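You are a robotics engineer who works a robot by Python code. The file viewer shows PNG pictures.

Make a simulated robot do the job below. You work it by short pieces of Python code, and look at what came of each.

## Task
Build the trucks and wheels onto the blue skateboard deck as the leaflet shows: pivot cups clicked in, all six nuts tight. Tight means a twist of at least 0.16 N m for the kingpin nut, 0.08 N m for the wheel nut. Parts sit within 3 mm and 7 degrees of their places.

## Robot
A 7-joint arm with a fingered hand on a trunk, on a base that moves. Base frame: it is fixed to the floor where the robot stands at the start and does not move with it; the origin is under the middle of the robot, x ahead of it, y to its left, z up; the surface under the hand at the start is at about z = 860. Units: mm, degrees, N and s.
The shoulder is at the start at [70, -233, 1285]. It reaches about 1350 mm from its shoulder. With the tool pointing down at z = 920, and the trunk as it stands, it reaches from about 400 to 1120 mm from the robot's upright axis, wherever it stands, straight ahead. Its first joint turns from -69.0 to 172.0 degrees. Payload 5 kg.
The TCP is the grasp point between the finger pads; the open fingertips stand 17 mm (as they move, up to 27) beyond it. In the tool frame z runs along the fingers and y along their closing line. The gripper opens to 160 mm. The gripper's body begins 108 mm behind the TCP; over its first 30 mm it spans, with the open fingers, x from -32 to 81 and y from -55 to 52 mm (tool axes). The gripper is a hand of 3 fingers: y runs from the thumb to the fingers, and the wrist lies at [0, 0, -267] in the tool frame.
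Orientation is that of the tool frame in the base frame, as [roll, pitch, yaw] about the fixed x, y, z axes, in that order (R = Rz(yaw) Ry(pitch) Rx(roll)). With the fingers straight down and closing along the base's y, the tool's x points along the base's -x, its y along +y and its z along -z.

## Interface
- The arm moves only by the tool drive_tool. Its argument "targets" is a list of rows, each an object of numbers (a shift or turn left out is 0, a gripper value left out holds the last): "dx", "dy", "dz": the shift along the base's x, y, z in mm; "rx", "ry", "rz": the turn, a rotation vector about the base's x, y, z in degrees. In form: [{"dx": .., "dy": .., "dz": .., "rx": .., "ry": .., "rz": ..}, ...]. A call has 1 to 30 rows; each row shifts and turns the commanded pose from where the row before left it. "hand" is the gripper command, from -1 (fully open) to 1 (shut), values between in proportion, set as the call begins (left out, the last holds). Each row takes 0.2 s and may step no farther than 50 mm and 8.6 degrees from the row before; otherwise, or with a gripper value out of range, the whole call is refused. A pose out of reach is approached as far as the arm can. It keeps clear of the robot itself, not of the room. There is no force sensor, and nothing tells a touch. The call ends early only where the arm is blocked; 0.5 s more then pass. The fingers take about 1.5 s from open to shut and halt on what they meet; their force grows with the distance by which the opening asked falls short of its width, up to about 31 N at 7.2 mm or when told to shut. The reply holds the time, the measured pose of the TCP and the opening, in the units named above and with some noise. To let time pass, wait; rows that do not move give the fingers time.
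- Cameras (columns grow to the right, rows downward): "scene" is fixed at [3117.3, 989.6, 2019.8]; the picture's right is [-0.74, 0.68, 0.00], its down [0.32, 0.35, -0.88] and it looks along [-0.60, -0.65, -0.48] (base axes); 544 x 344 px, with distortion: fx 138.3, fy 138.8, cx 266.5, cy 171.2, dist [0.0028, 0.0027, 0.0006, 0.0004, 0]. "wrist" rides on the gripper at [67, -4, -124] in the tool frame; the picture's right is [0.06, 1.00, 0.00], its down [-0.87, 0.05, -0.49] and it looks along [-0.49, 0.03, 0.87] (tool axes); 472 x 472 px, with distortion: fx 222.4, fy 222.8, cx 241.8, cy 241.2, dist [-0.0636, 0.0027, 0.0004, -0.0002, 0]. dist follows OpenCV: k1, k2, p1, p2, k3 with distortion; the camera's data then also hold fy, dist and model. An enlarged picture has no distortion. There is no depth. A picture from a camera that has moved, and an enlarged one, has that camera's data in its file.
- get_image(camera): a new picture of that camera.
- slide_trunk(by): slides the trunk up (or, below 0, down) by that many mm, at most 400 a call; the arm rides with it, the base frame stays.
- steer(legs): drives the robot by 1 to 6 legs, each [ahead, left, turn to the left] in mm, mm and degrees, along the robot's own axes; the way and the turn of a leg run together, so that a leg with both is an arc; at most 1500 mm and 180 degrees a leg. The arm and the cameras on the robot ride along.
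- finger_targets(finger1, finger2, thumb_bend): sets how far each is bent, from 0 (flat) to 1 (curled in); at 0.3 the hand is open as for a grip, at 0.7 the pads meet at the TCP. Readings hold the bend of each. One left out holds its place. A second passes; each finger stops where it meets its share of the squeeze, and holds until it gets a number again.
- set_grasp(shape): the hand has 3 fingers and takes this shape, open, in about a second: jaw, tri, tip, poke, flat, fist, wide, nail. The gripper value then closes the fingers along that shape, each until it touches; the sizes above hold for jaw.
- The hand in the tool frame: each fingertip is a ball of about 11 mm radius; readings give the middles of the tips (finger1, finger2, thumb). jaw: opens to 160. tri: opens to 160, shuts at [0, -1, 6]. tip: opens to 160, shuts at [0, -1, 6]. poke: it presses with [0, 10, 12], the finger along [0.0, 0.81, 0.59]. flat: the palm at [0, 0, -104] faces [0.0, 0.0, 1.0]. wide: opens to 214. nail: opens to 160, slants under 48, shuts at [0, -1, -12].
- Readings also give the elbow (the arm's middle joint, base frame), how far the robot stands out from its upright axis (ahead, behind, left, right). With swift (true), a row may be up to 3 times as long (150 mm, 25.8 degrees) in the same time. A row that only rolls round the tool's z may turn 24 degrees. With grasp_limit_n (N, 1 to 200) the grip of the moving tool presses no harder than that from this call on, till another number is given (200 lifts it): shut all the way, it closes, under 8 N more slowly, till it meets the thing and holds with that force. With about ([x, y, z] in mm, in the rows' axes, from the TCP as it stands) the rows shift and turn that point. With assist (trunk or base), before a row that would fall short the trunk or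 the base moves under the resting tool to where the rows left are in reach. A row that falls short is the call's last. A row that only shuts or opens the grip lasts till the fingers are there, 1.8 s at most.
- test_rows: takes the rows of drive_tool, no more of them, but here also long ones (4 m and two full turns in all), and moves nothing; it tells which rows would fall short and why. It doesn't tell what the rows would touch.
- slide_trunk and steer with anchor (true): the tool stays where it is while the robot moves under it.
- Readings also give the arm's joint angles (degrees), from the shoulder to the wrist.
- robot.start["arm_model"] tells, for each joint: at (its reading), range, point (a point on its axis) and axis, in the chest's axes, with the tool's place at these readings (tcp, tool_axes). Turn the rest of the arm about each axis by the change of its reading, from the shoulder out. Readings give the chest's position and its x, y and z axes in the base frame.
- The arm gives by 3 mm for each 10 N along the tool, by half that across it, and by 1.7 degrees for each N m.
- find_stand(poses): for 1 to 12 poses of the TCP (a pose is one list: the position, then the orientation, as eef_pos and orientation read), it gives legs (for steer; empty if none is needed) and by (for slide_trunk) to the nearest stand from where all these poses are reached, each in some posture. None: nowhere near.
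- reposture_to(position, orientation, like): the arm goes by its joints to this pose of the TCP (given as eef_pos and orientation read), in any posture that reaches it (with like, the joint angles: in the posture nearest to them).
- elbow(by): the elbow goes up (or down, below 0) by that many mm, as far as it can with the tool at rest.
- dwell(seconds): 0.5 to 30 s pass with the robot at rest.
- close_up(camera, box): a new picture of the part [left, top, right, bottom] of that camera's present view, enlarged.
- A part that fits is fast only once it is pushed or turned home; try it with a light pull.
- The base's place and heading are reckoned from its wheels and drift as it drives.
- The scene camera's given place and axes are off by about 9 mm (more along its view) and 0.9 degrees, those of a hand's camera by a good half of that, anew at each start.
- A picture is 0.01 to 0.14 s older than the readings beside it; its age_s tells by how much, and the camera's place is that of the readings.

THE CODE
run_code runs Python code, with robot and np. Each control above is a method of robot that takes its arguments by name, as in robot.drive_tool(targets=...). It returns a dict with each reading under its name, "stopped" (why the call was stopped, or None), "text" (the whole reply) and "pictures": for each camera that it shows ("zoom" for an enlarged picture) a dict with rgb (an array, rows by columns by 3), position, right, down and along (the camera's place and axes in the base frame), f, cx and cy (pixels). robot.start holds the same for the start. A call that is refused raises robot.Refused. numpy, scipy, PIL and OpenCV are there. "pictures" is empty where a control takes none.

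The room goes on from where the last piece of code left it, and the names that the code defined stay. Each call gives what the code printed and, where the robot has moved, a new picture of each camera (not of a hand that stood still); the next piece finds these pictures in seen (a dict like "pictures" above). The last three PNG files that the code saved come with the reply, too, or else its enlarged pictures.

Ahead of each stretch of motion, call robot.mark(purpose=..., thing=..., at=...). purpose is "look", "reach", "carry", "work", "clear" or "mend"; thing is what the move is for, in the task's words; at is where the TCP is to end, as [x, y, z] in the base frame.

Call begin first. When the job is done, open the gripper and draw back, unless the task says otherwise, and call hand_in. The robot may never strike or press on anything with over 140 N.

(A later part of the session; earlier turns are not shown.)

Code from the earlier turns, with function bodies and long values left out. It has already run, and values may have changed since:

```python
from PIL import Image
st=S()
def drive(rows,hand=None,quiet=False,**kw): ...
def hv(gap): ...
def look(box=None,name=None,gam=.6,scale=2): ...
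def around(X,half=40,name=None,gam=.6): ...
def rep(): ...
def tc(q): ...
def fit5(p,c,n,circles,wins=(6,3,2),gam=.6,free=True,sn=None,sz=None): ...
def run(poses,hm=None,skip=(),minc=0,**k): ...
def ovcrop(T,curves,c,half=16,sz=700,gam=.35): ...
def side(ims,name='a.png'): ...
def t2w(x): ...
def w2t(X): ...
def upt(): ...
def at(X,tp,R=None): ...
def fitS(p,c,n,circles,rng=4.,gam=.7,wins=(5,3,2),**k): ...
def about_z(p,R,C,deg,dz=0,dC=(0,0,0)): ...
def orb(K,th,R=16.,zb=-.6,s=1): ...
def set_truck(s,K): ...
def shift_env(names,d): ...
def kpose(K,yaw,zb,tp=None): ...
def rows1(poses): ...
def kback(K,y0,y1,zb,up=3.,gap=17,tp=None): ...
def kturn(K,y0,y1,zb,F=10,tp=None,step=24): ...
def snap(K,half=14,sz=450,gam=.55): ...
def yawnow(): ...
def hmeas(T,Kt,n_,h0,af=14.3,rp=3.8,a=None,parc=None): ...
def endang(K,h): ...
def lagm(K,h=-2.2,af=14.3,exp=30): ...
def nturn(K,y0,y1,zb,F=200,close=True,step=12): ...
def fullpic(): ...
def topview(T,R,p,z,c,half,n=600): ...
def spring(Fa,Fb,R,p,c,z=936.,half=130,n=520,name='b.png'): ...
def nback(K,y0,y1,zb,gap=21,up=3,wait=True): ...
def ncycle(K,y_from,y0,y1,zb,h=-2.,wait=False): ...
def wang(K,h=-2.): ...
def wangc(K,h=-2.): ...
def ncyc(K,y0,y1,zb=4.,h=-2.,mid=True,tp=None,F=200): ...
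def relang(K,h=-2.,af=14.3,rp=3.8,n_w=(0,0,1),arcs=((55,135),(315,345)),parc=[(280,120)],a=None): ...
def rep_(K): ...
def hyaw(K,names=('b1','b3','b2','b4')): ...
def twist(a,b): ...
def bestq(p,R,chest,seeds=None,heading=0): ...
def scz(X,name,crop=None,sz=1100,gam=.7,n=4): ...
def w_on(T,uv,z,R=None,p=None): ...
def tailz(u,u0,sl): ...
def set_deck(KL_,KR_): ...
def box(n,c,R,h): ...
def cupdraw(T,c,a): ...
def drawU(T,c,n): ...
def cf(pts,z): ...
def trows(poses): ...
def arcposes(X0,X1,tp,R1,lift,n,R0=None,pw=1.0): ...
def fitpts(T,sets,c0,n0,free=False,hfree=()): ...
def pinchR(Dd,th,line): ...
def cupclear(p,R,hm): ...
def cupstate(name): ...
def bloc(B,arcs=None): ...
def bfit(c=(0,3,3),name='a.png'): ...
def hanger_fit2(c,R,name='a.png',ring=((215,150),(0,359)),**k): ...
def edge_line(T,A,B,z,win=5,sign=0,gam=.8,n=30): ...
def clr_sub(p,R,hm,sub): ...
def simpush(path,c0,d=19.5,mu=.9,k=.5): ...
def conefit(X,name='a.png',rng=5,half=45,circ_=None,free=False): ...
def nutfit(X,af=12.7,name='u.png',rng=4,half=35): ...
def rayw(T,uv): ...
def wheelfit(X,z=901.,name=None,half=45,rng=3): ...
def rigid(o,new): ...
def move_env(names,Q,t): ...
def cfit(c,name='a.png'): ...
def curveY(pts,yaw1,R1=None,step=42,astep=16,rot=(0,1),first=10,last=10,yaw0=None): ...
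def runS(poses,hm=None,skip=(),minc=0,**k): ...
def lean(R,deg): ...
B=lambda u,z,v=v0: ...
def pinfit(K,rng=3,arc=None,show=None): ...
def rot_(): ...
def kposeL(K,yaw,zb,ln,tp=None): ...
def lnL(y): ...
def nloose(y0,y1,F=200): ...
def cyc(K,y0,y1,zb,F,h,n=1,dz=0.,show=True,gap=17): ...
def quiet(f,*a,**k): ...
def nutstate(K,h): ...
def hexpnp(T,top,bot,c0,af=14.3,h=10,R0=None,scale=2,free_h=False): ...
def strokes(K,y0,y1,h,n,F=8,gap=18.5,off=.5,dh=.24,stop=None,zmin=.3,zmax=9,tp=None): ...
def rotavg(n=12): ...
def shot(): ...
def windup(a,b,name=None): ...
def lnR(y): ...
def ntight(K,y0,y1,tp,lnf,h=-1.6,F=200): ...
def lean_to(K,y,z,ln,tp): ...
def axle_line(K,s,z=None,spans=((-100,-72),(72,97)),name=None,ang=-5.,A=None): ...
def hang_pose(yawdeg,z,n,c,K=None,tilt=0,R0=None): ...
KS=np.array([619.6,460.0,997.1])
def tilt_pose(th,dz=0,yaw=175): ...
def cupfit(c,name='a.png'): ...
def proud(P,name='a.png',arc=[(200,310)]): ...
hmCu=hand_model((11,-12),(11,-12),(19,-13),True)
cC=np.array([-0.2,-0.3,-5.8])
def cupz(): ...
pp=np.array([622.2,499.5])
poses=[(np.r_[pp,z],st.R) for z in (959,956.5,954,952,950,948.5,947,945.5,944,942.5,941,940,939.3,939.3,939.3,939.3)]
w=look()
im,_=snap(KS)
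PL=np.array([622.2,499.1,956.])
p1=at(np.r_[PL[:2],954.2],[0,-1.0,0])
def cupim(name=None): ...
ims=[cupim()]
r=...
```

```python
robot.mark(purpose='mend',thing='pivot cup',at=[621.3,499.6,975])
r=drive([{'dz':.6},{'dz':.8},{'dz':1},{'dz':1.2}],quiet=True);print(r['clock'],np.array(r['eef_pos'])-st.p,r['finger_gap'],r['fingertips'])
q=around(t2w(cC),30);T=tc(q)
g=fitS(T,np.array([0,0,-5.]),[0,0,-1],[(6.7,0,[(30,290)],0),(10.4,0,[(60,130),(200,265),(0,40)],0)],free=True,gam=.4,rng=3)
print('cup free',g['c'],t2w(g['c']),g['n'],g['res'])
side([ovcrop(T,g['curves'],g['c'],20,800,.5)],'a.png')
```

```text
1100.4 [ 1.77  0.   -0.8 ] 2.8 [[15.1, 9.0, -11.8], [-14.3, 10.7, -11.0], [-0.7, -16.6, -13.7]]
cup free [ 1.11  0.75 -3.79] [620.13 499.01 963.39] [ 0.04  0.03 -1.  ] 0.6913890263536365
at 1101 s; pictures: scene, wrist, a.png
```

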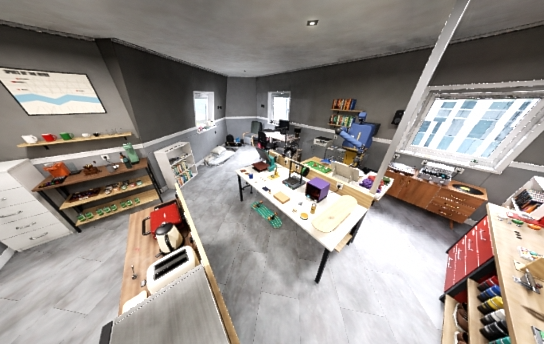

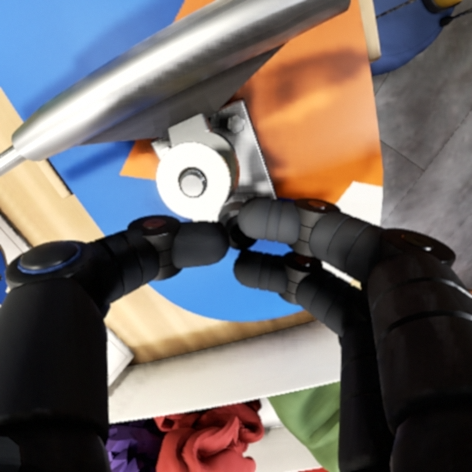

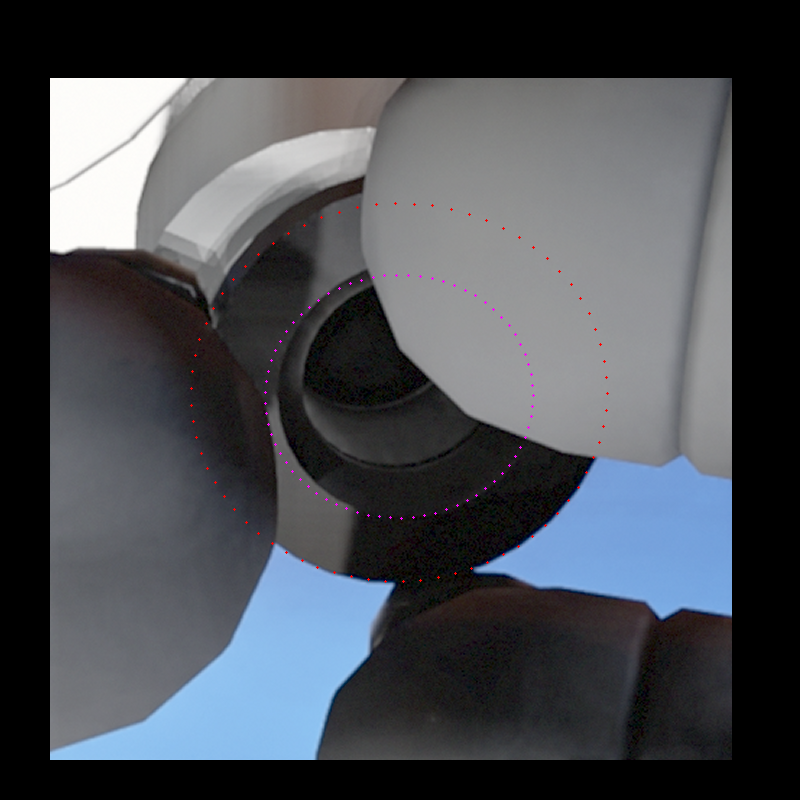

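```python
robot.mark(purpose='mend',thing='pivot cup',at=[621.3,499.6,953.7])
r=run([(np.r_[st.p[:2],z],st.R) for z in (957.5,956)])
r=drive([{}],hand=hv(19),grasp_limit_n=10,quiet=True);print(r['clock'],r['finger_gap'],r['fingertips'])
r=run([(np.array([621.5,499.5,953.8]),st.R)])
print(proud(PL,'b.png'))
r=drive([{}],hand=hv(2),grasp_limit_n=4,quiet=True);print(r['clock'],np.array(r['eef_pos'])-st.p,r['finger_gap'],r['fingertips'])
r=drive([{'dz':.7},{'dz':.8},{'dz':1},{'dz':1.2}],quiet=True);print(r['clock'],np.array(r['eef_pos'])-st.p,r['finger_gap'],r['fingertips'])
q=around(t2w(cC),30);T=tc(q)
g=fitS(T,cC,[0,0,-1],[(6.7,0,[(30,290)],0),(10.4,0,[(60,130),(200,265),(0,40)],0)],free=True,gam=.4,rng=3)
print('cup free',g['c'],t2w(g['c']),g['n'],g['res'])
side([ovcrop(T,g['curves'],g['c'],20,800,.5)],'a.png')
```

```text
t 1101.6 cmd [621.33 499.6  956.  ] meas-cmd [ 2.27  0.05 -0.35] rot [ 0.05  0.39 -0.17] gap 1.7 q [100, -6, -114, 95, -64, 8, 41] 
1102.7 19.2 [[14.7, 20.5, -11.6], [-14.6, 20.5, -12.2], [0.2, -21.1, -13.1]]
t 1103.2 cmd [621.5 499.5 953.8] meas-cmd [ 1.1  -1.36 -0.21] rot [ 0.17  0.37 -0.31] gap 19.8 q [100, -6, -114, 95, -64, 8, 41] 
boss [622.35 498.86 956.  ] cup [622.32 498.94 960.37] 0.22 0.22 proud 4.48
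(array([622.35, 498.86, 956.  ]), np.float64(4.480869392390009))
1104.6 [ 2.2 -0.8 -1.3] 5.8 [[15.0, 9.8, -10.9], [-15.7, 12.0, -10.8], [-0.7, -17.8, -12.6]]
1105.7 [ 2.2 -0.4 -0.2] 3.8 [[15.0, 9.8, -10.9], [-15.7, 12.0, -10.8], [-0.7, -17.8, -12.6]]
cup free [ 0.71 -0.61 -5.94] [621.68 498.58 963.44] [ 0.01  0.01 -1.  ] 0.23185872434687096
at 1106 s; pictures: scene, wrist, b.png, a.png
```

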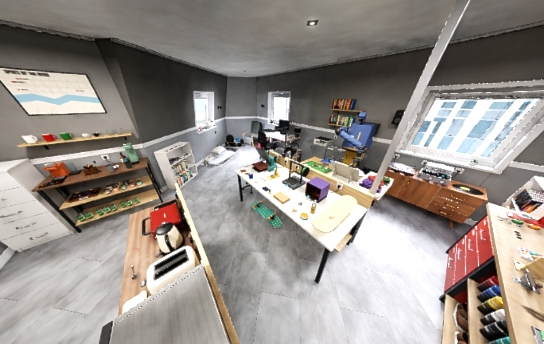

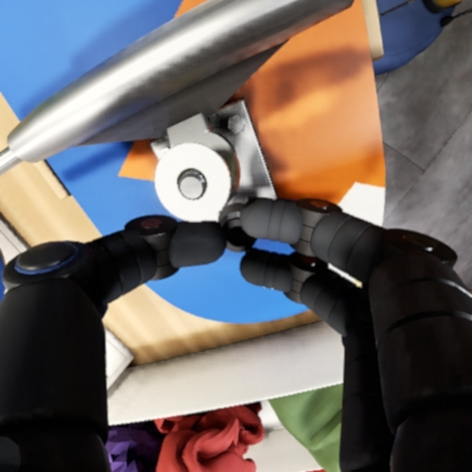

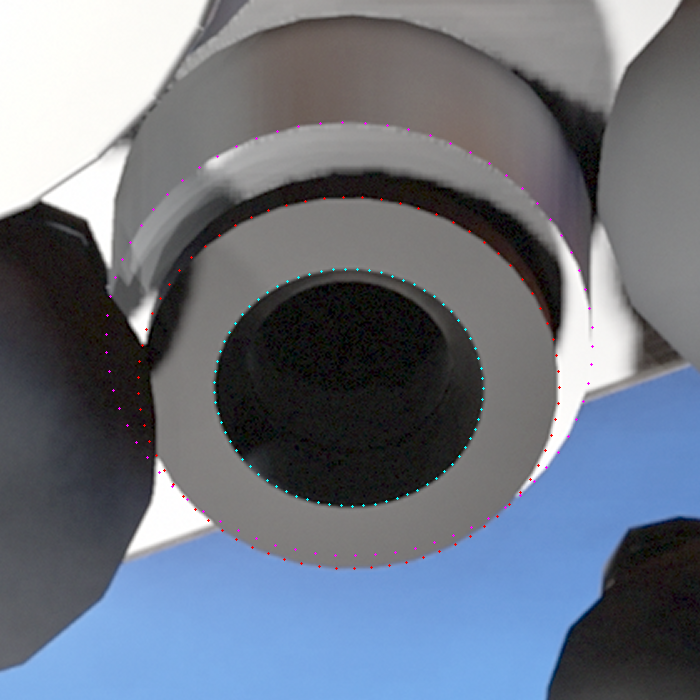

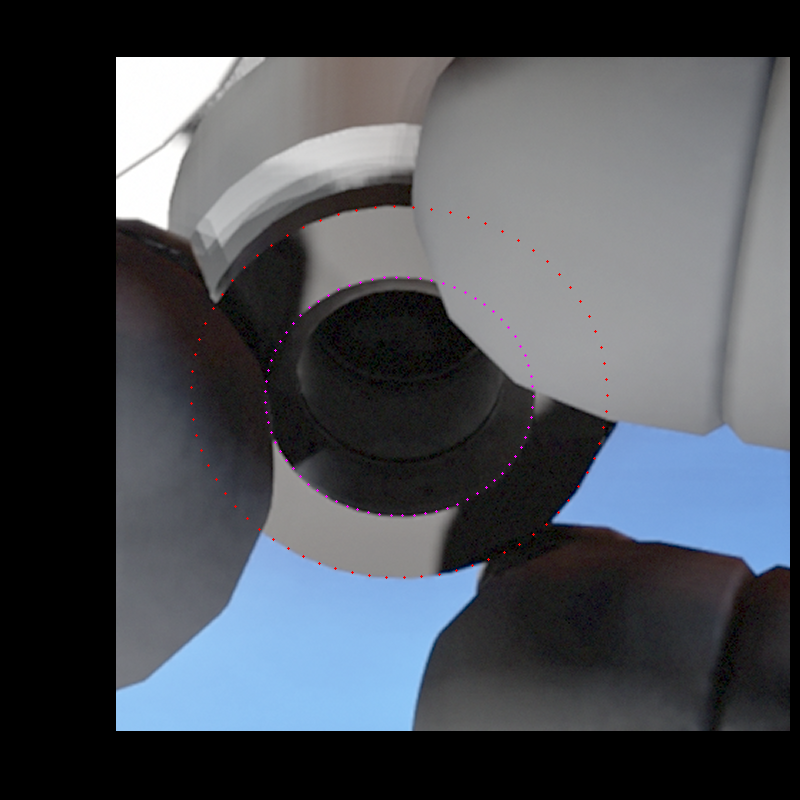

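```python
robot.mark(purpose='mend',thing='pivot cup',at=[621.8,499.6,1035])
poses=[(np.r_[st.p[:2]+np.array([.3,.1])*min(1,(z-957)/15),z],st.R) for z in (960.5,965,971,980,992,1006,1019,1029,1035)]
r=run(poses,hmCu,skip=('pivL',),minc=1);print(r['fingertips'])
q=around(t2w([0,0,-5]),30);T=tc(q)
g=fitS(T,g['c'],[0,0,-1],[(6.7,0,[(30,290)],0),(10.4,0,[(60,130),(200,265),(0,40)],0)],free=True,gam=.4,rng=2)
print('cup free',g['c'],t2w(g['c']),g['n'],g['res'])
side([ovcrop(T,g['curves'],g['c'],20,700,.5)],'b.png')
q=around(PL,26);T=tc(q)
b=fit5(T,w2t(PL),upt(),[(12.5,0,None,0)],free=False,gam=.8,wins=(16,8,3),sz=.02);print(b['c'],t2w(b['c']),b['res'])
side([ovcrop(T,b['curves'],b['c'],18,900,.7)],'a.png')
```

```text
clear [(7.7, 'hringL', 'th2', 0), (10.7, 'stackL', 'th2', 0), (13.5, 'plateL', 'f12', 0)] 9
t 1108.0 cmd [ 621.8  499.6 1035. ] meas-cmd [ 1.16 -1.41  1.18] rot [ 0.06  0.34 -0.11] gap 3.8 q [105, -4, -110, 98, -67, 12, 42] 
[[15.0, 9.8, -10.9], [-15.7, 12.0, -10.8], [-0.7, -17.8, -12.6]]
cup free [ 0.59 -0.56 -5.7 ] [ 621.99  498.81 1040.7 ] [ 0.02  0.01 -1.  ] 0.2378425138701393
[-0.54 -1.53 79.01] [623.4  499.3  955.99] 0.21657134851497545
at 1108 s; pictures: scene, wrist, b.png, a.png
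```

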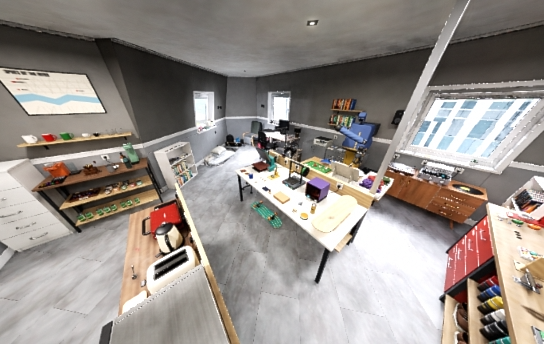

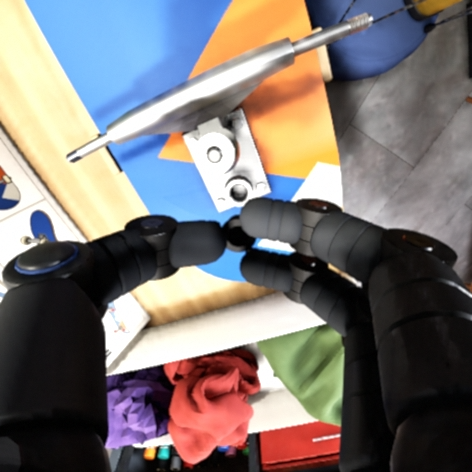

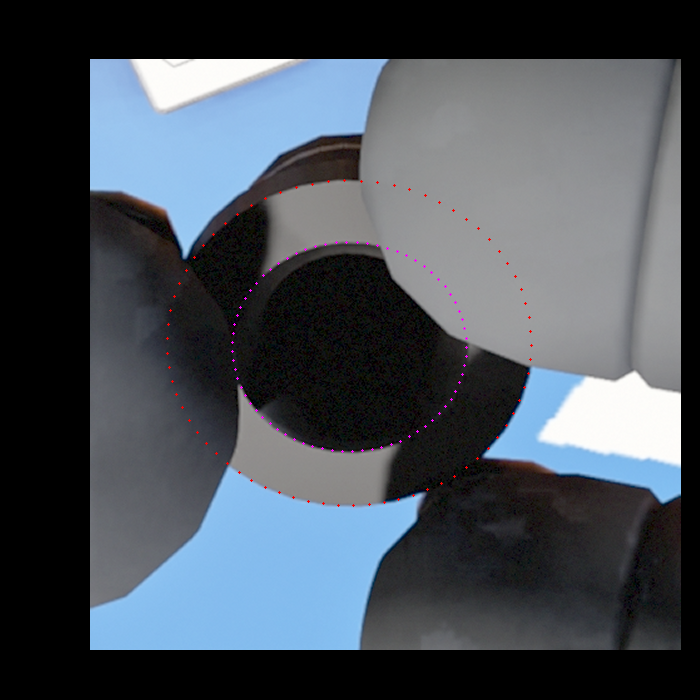

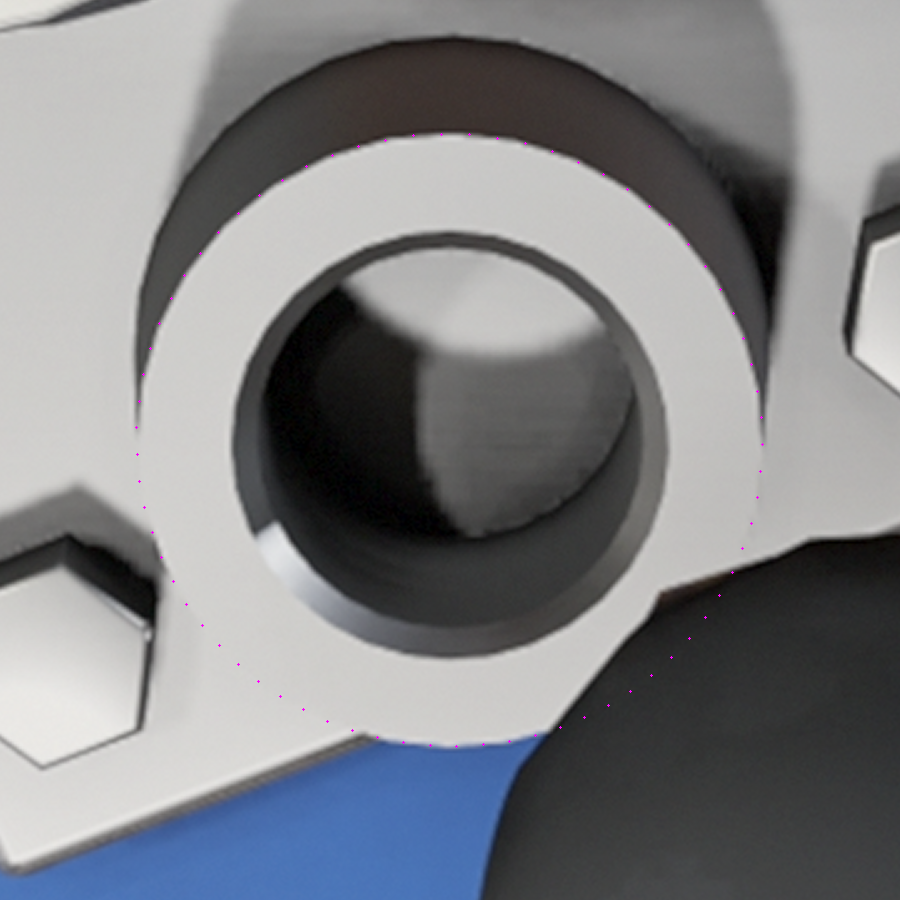

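```python
pp=np.array([622.1,499.65])
robot.mark(purpose='carry',thing='pivot cup',at=[*pp,955.0])
poses=[(np.r_[pp,z],st.R) for z in (1028,1016,1002,989,978,971,966.5,963,960,957.3,955.0)]
r=run(poses,hmCu,skip=('pivL',),minc=1);print(r['fingertips'])
q=around(t2w(cC),30);T=tc(q)
g=fitS(T,g['c'],[0,0,-1],[(6.7,0,[(30,290)],0),(10.4,0,[(60,130),(200,265),(0,40)],0)],free=True,gam=.4,rng=2)
print('cup free',g['c'],t2w(g['c']),g['n'],g['res'])
side([ovcrop(T,g['curves'],g['c'],20,800,.5)],'b.png')
assert abs(g['n'][2])>.98 and g['c'][2]>-9.5
r=drive([{}],hand=hv(20),grasp_limit_n=30,quiet=True);print(r['clock'],r['finger_gap'],r['fingertips'])
t=np.array(r['fingertips']);assert t[2,1]<-20.5 and t[0,1]>13
robot.mark(purpose='work',thing='pivot cup',at=[622.2,499.5,935])
r=run([(np.array([622.1,499.6,958.5]),st.R),(np.array([622.2,499.5,962.]),st.R)])
print(proud(PL))
```

```text
clear [(7.8, 'hringL', 'f12', 6), (10.0, 'plateL', 'f12', 10), (10.8, 'stackL', 'f12', 4)] 11
t 1110.7 cmd [622.1  499.65 955.  ] meas-cmd [ 0.06 -1.16  1.11] rot [ 0.12  0.41 -0.17] gap 3.8 q [100, -6, -114, 95, -64, 8, 41] 
[[15.0, 9.8, -10.9], [-15.7, 12.0, -10.8], [-0.7, -17.8, -12.6]]
cup free [ 1.05 -0.51 -6.63] [622.02 498.48 961.63] [ 0.    0.01 -1.  ] 0.24258669878603117
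1112.3 19.2 [[14.8, 21.0, -12.1], [-15.0, 19.5, -11.4], [0.2, -23.1, -14.3]]
t 1113.1 cmd [622.2 499.5 962. ] meas-cmd [ 2.   -1.   -0.11] rot [ 0.14  0.29 -0.23] gap 19.2 q [101, -6, -114, 96, -64, 8, 41] 
boss [621.9  499.78 956.  ] cup [622.05 499.39 960.64] 0.14 0.2 proud 4.08
(array([621.9 , 499.78, 956.  ]), np.float64(4.076113500791159))
at 1113 s; pictures: scene, wrist, b.png, a.png
```

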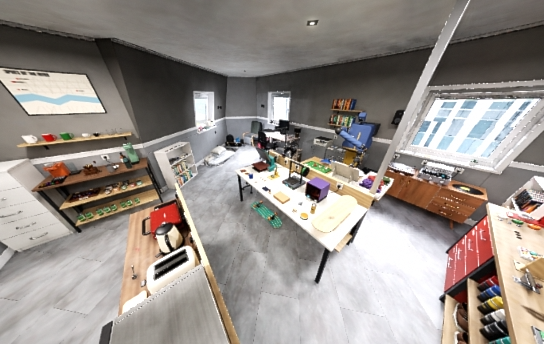

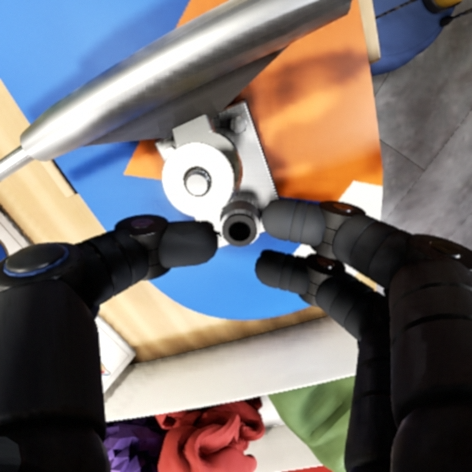

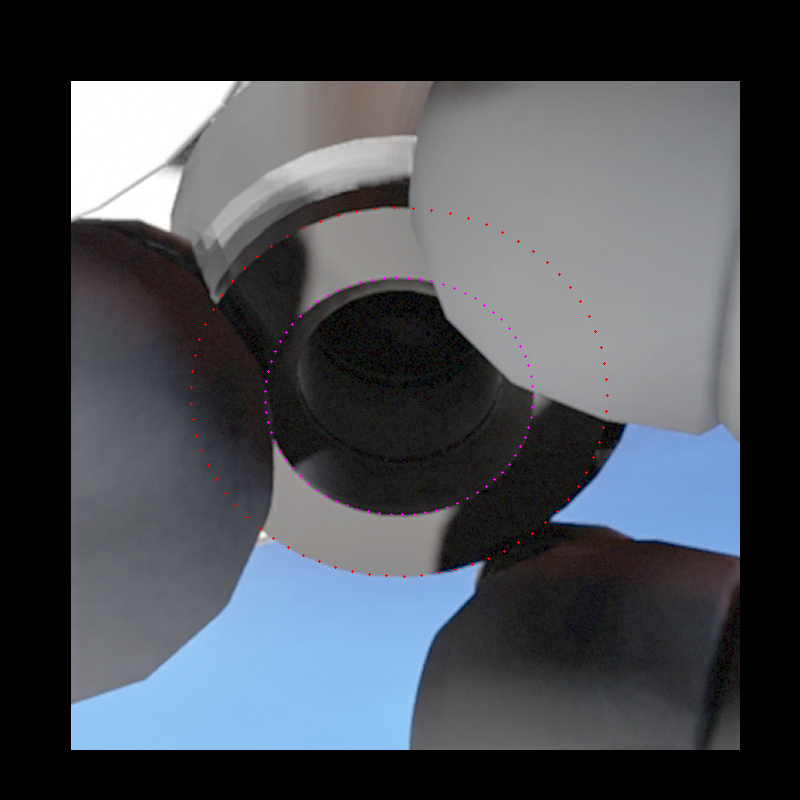

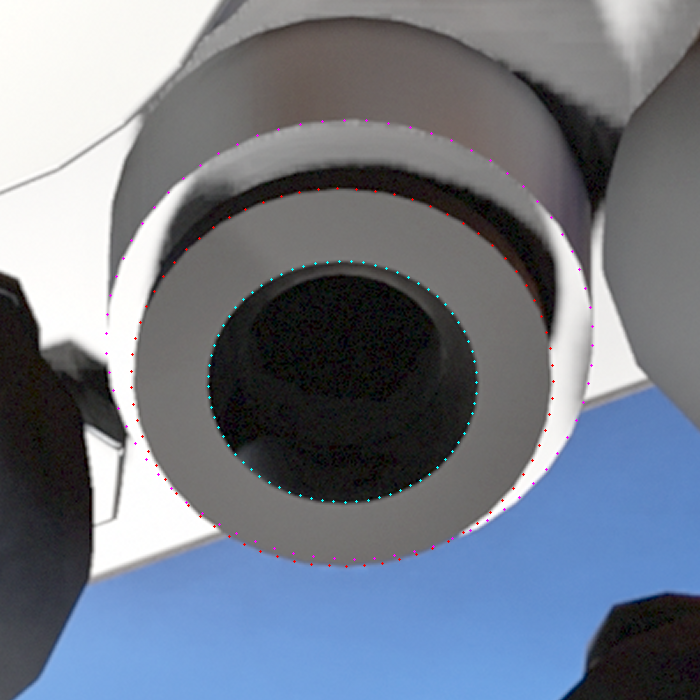

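```python
r=drive([{}],hand=1,quiet=True);print(r['clock'],r['finger_gap'],r['fingertips'])
pp=np.array([621.7,499.9])
poses=[(np.r_[pp,z],st.R) for z in (959,956.5,954,951.5,949,946.5,944,941.5,939.5)]
r=run(poses);print(np.array(r['eef_pos']),r['fingertips'])
import cv2
def gim():
    w=look();return cv2.cvtColor((255*(w['rgb']/255.)**.6).astype(np.uint8),cv2.COLOR_RGB2GRAY).astype(np.float32),w
def shifts(A,B):
    out=[]
    for n,(x0,y0,x1,y1) in dict(plate=(200,85,280,150),benchL=(0,160,110,230),shelf=(130,370,330,470),floor=(392,60,470,200)).items():
        a=A[y0:y1,x0:x1];b=B[y0:y1,x0:x1];win=cv2.createHanningWindow(a.shape[::-1],cv2.CV_32F)
        out.append((n,np.round(cv2.phaseCorrelate(a-a.mean(),b-b.mean(),win)[0],2).tolist()))
    return out
G0,w0=gim()
r=run([(np.r_[pp,z],st.R) for z in (938.2,937)]);print(np.array(r['eef_pos']),r['fingertips'])
G1,w1=gim();print(shifts(G0,G1))
side([Image.fromarray(G0.astype(np.uint8)).resize((708,708)),Image.fromarray(G1.astype(np.uint8)).resize((708,708))],'a.png')
```

```text
1114.6 0.1 [[14.7, 3.7, -13.5], [-15.4, 3.7, -13.3], [-0.1, -6.1, -14.9]]
t 1117.6 cmd [621.7 499.9 939.5] meas-cmd [-0.34  0.77 10.36] rot [ 0.31  0.13 -0.07] gap 0.1 q [100, -6, -115, 95, -63, 8, 41] 
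[621.6 499.2 948.8] [[14.9, 2.6, -15.5], [-14.8, 2.7, -15.9], [-0.1, -5.2, -17.8]]
t 1118.2 cmd [621.7 499.9 937. ] meas-cmd [-0.46  0.96 12.5 ] rot [ 0.32  0.06 -0.09] gap 0.1 q [100, -6, -115, 95, -63, 8, 41] 
[621.5 499.3 948.4] [[15.4, 2.5, -16.3], [-15.4, 3.1, -16.9], [-0.1, -5.2, -17.8]]
[('plate', [-0.06, -0.0]), ('benchL', [-0.18, 0.06]), ('shelf', [0.08, 0.04]), ('floor', [0.23, -0.23])]
at 1118 s; pictures: scene, wrist, a.png
```

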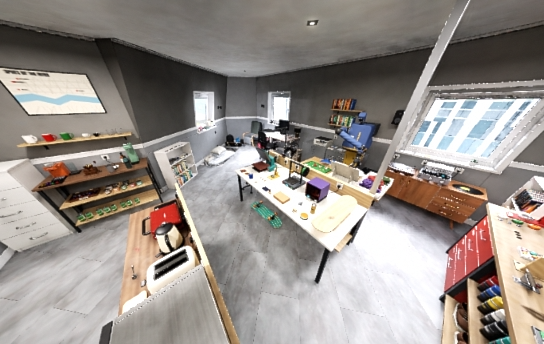

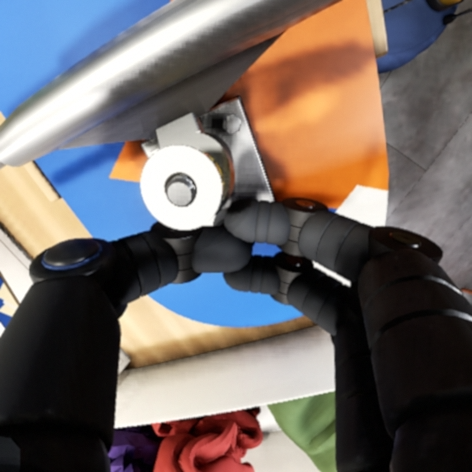

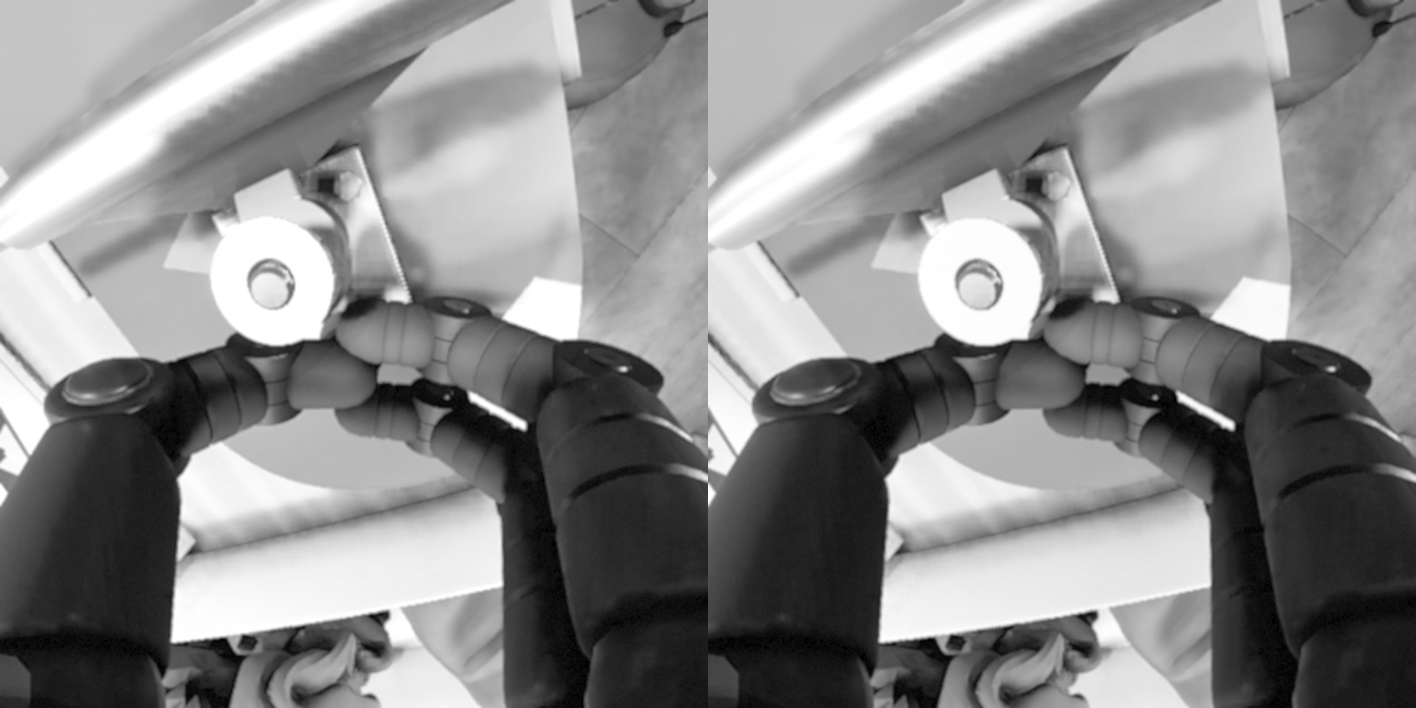

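```python
for zs_ in ((935.7,934.5),(933.2,932)):
    r=run([(np.r_[pp,z],st.R) for z in zs_]);print(np.array(r['eef_pos']),r['fingertips'])
    G2,w2=gim();s=shifts(G0,G2);print(s)
    if np.hypot(*s[1][1])>1.3 or r['eef_pos'][2]<946.5: print('moving');break
side([Image.fromarray(G0.astype(np.uint8)).resize((708,708)),Image.fromarray(G2.astype(np.uint8)).resize((708,708))],'a.png')
```

```text
t 1118.7 cmd [621.7 499.9 934.5] meas-cmd [ 0.05  0.74 14.99] rot [ 0.32  0.09 -0.15] gap 0.1 q [100, -6, -115, 95, -63, 8, 41] 
[621.9 500.1 948.7] [[15.0, 3.0, -15.9], [-15.4, 3.1, -16.9], [-0.1, -5.2, -17.8]]
[('plate', [-0.21, 0.05]), ('benchL', [-0.51, 0.26]), ('shelf', [0.2, 0.22]), ('floor', [0.72, -0.05])]
t 1119.3 cmd [621.7 499.9 932. ] meas-cmd [ 1.42  0.38 17.63] rot [ 0.28 -0.06 -0.1 ] gap 0.1 q [100, -6, -115, 95, -63, 8, 41] 
[621.8 499.7 948.6] [[15.0, 3.0, -15.9], [-15.1, 3.2, -18.0], [-0.4, -3.8, -18.5]]
[('plate', [0.03, -0.11]), ('benchL', [-0.41, 0.65]), ('shelf', [0.47, 0.64]), ('floor', [1.19, -0.45])]
at 1119 s; pictures: scene, wrist, a.png
```

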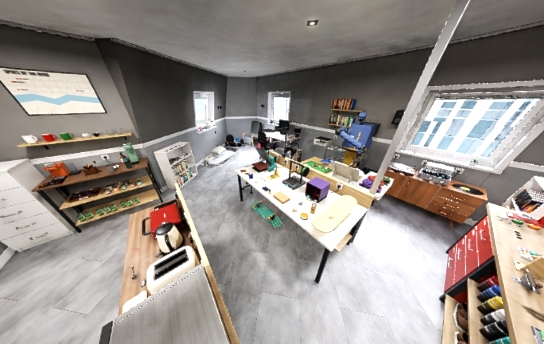

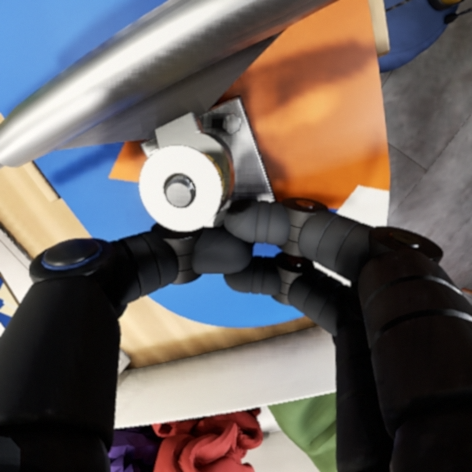

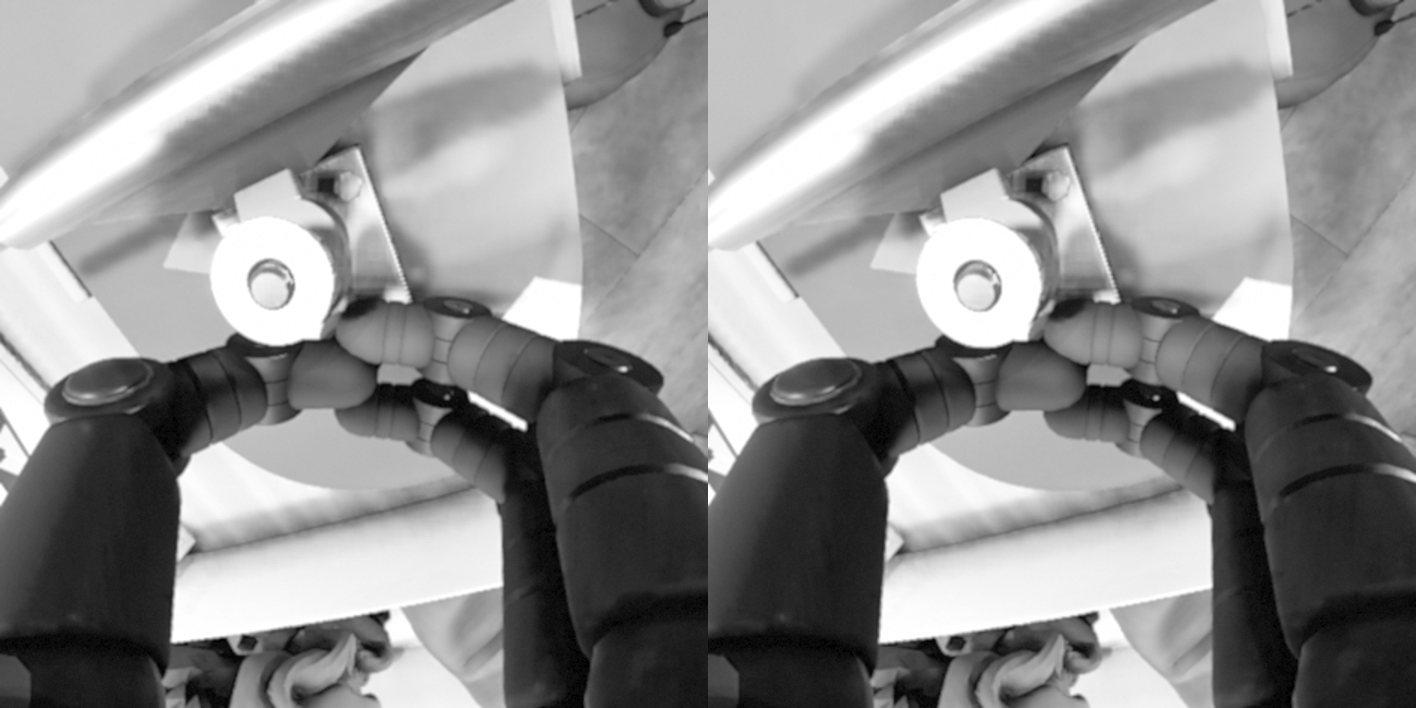

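```python
r=run([(np.r_[pp,z],st.R) for z in (936,941,946,951,956,960)])
r=drive([{}],hand=hv(21),quiet=True);print(r['clock'],r['finger_gap'],r['fingertips'])
b,h=proud(PL,'b.png');PL=np.r_[b[:2],956.]
p1=at(np.r_[PL[:2],954.2],[0,-1.0,0])
robot.mark(purpose='work',thing='pivot cup',at=(p1+[0,0,2]).tolist())
r=run([(np.r_[p1[:2],956.3],st.R),(p1,st.R)])
b,h=proud(PL,'b.png');PL=np.r_[b[:2],956.]
ims=[cupim()]
r=drive([{}],hand=hv(2),grasp_limit_n=3,quiet=True);print(r['clock'],np.array(r['eef_pos'])-st.p,r['finger_gap'],r['fingertips'])
ims.append(cupim());side(ims,'a.png')
```

```text
t 1121.5 cmd [621.7 499.9 960. ] meas-cmd [ 1.99 -0.75 -0.96] rot [ 0.06  0.42 -0.21] gap 0.1 q [100, -6, -114, 96, -64, 8, 41] 
1123.8 19.2 [[14.9, 21.4, -12.4], [-15.1, 20.5, -11.6], [-0.4, -21.2, -12.3]]
boss [622.63 500.06 956.  ] cup [622.36 499.66 960.31] 0.15 0.19 proud 3.36
t 1124.6 cmd [621.76 500.56 954.2 ] meas-cmd [ 1.65 -1.38 -1.58] rot [ 0.05  0.45 -0.11] gap 19.2 q [100, -6, -114, 95, -64, 8, 41] 
boss [622.98 499.6  956.  ] cup [622.8  499.3  959.92] 0.2 0.22 proud 3.25
1126.1 [ 1.94 -1.86 -1.7 ] 4.5 [[15.1, 9.8, -12.8], [-14.7, 10.6, -11.6], [-0.6, -18.7, -12.8]]
at 1126 s; pictures: scene, wrist, b.png, a.png
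```

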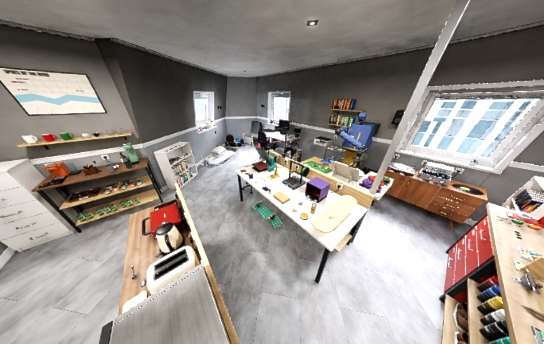

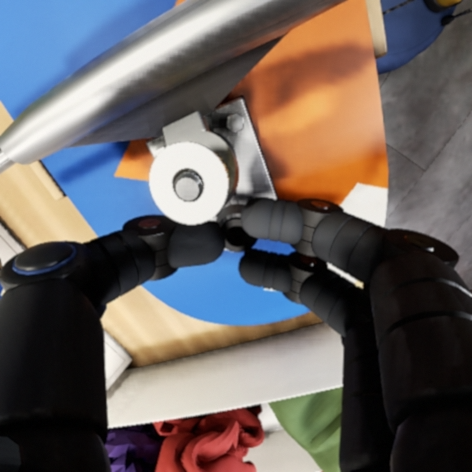

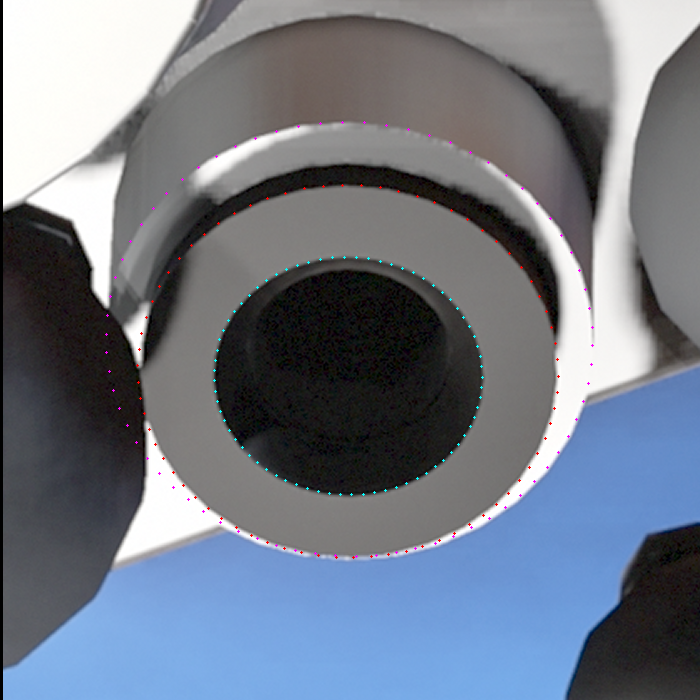

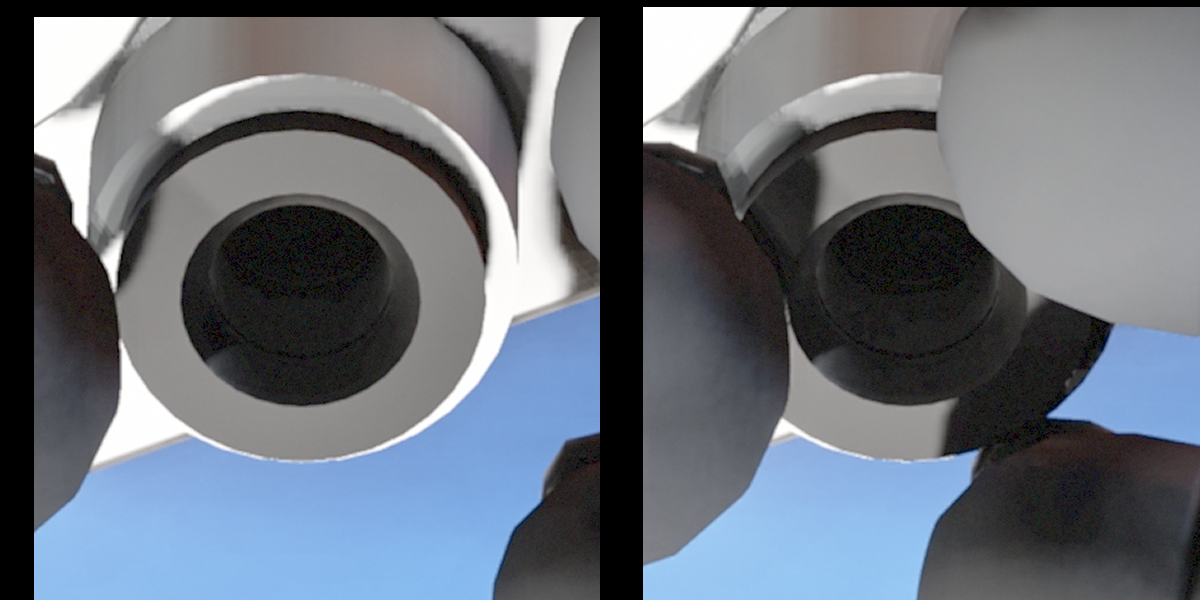

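```python
def cupim2():
    q=around(PL+[0,0,3],34);T=tc(q);return T,ovcrop(T,[],w2t(PL+[0,0,3]),15,600,.45)
Ts=[cupim2()]
for k in range(2):
    r=drive([{'dz':.45}],quiet=True);print(r['clock'],st.p[2],np.array(r['eef_pos'])-st.p,r['finger_gap'],r['fingertips'])
    Ts.append(cupim2())
side([x[1] for x in Ts],'a.png')
```

```text
1126.4 954.6500000000001 [ 1.94 -1.76 -2.05] 4.1 [[15.1, 9.8, -12.8], [-14.7, 10.6, -11.6], [-0.2, -18.9, -11.6]]
1126.8 955.1000000000001 [ 1.94 -1.96 -2.2 ] 3.7 [[15.1, 9.8, -12.8], [-14.7, 10.6, -11.6], [0.0, -18.0, -12.2]]
at 1127 s; pictures: scene, wrist, a.png
```

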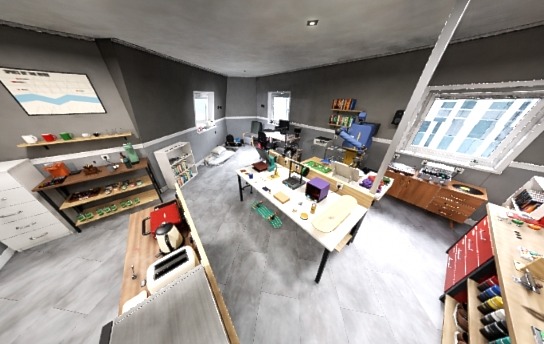

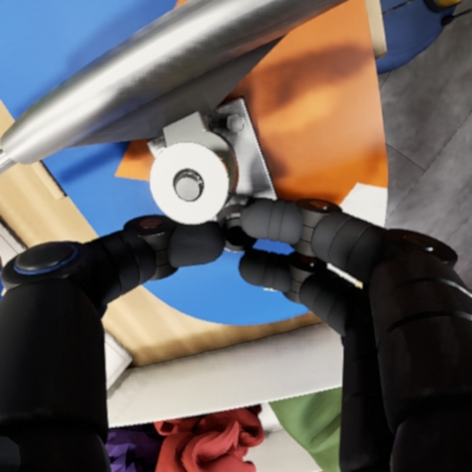

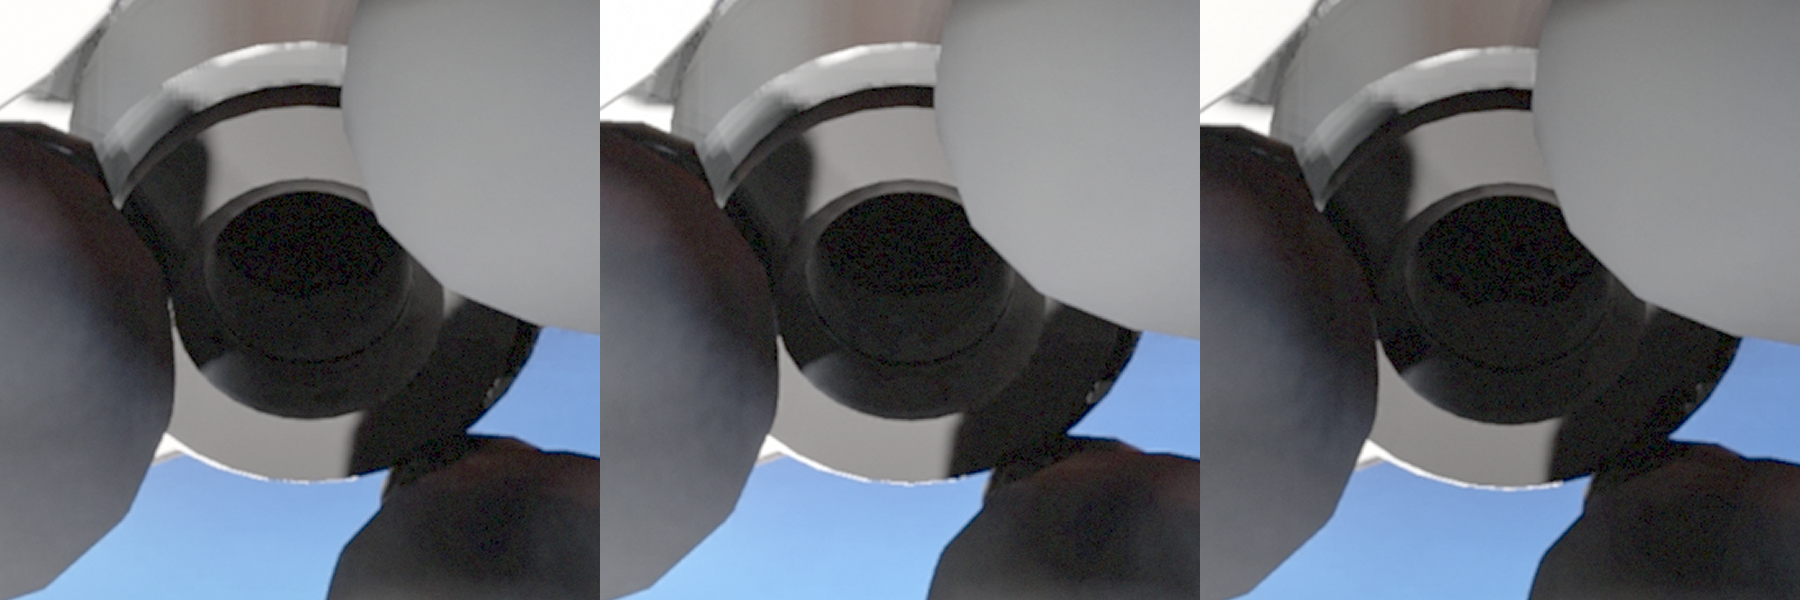

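```python
for k in range(2):
    r=drive([{'dz':.5},{}],quiet=True);print(r['clock'],st.p[2],np.array(r['eef_pos'])-st.p,r['finger_gap'],r['fingertips'])
    Ts.append(cupim2())
    if r['fingertips'][2][1]>-16.3: break
side([x[1] for x in Ts[-3:]],'a.png')
```

```text
1127.2 955.6000000000001 [ 1.94 -1.96 -2.6 ] 3.7 [[15.1, 9.8, -12.8], [-14.7, 10.6, -11.6], [0.0, -18.0, -12.2]]
1127.9 956.1000000000001 [ 1.64 -1.56 -2.8 ] 3.3 [[15.1, 9.8, -12.8], [-14.7, 10.6, -11.6], [0.4, -19.2, -12.6]]
at 1128 s; pictures: scene, wrist, a.png
```

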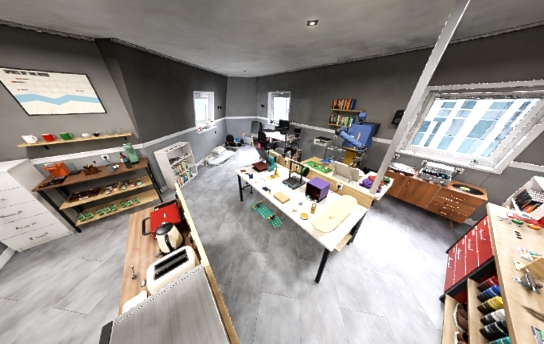

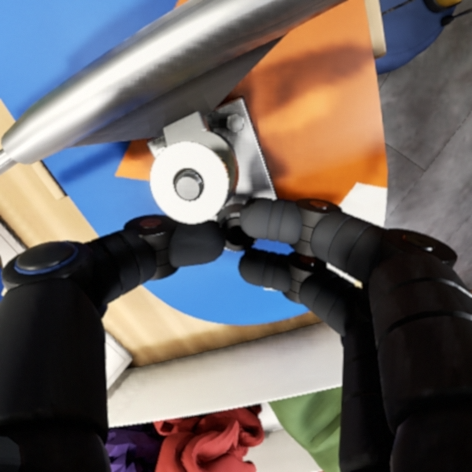

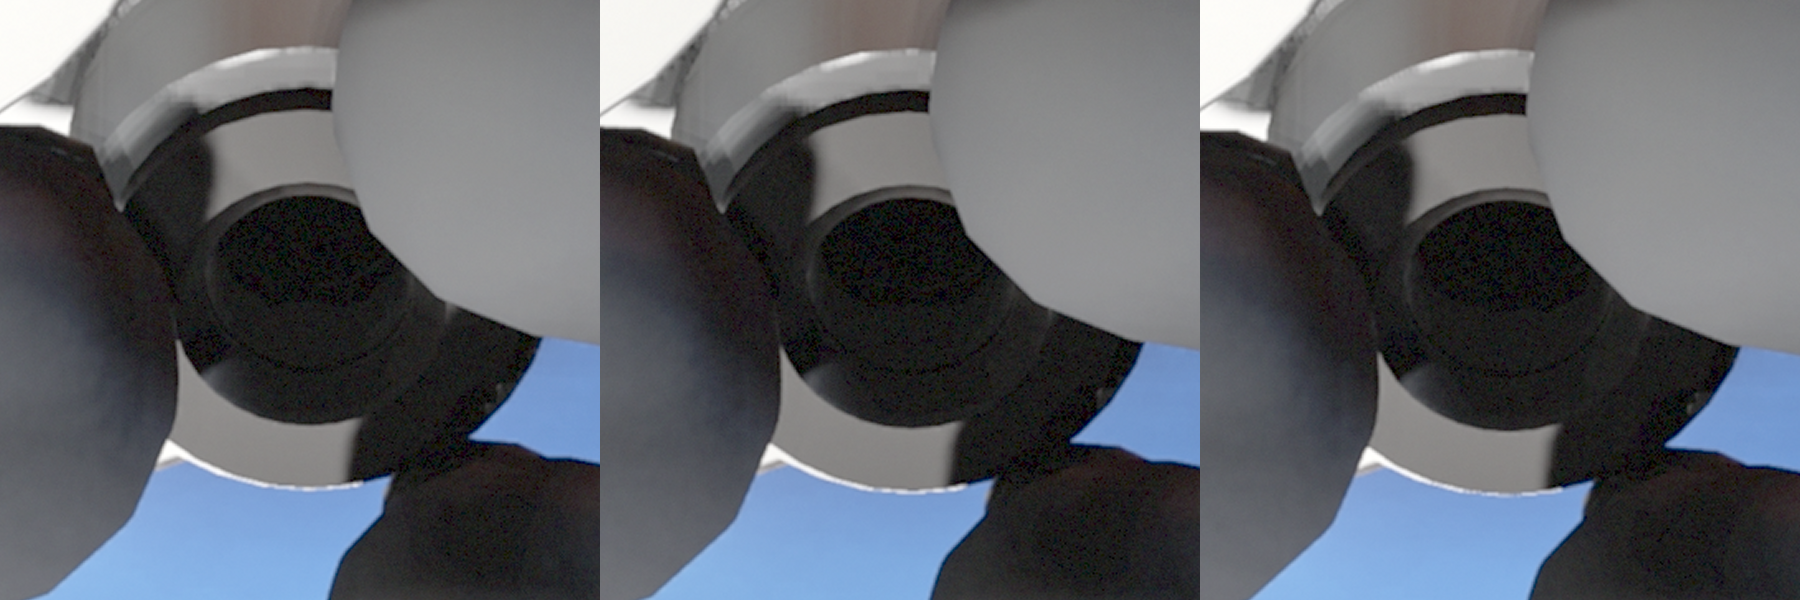

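```python
for k in range(2):
    r=drive([{'dz':.55},{}],quiet=True);print(r['clock'],st.p[2],np.array(r['eef_pos'])-st.p,r['finger_gap'],r['fingertips'])
    Ts.append(cupim2())
    if r['fingertips'][2][1]>-16.8: break
side([x[1] for x in Ts[-3:]],'a.png')
```

```text
1128.7 956.6500000000001 [ 2.04 -0.86 -0.95] 2.7 [[14.6, 9.1, -10.7], [-14.7, 10.6, -11.6], [0.4, -19.2, -12.6]]
1129.2 957.2 [ 2.04 -0.96 -1.3 ] 2.7 [[14.6, 9.1, -10.7], [-14.7, 10.6, -11.6], [0.4, -19.2, -12.6]]
at 1129 s; pictures: scene, wrist, a.png
```

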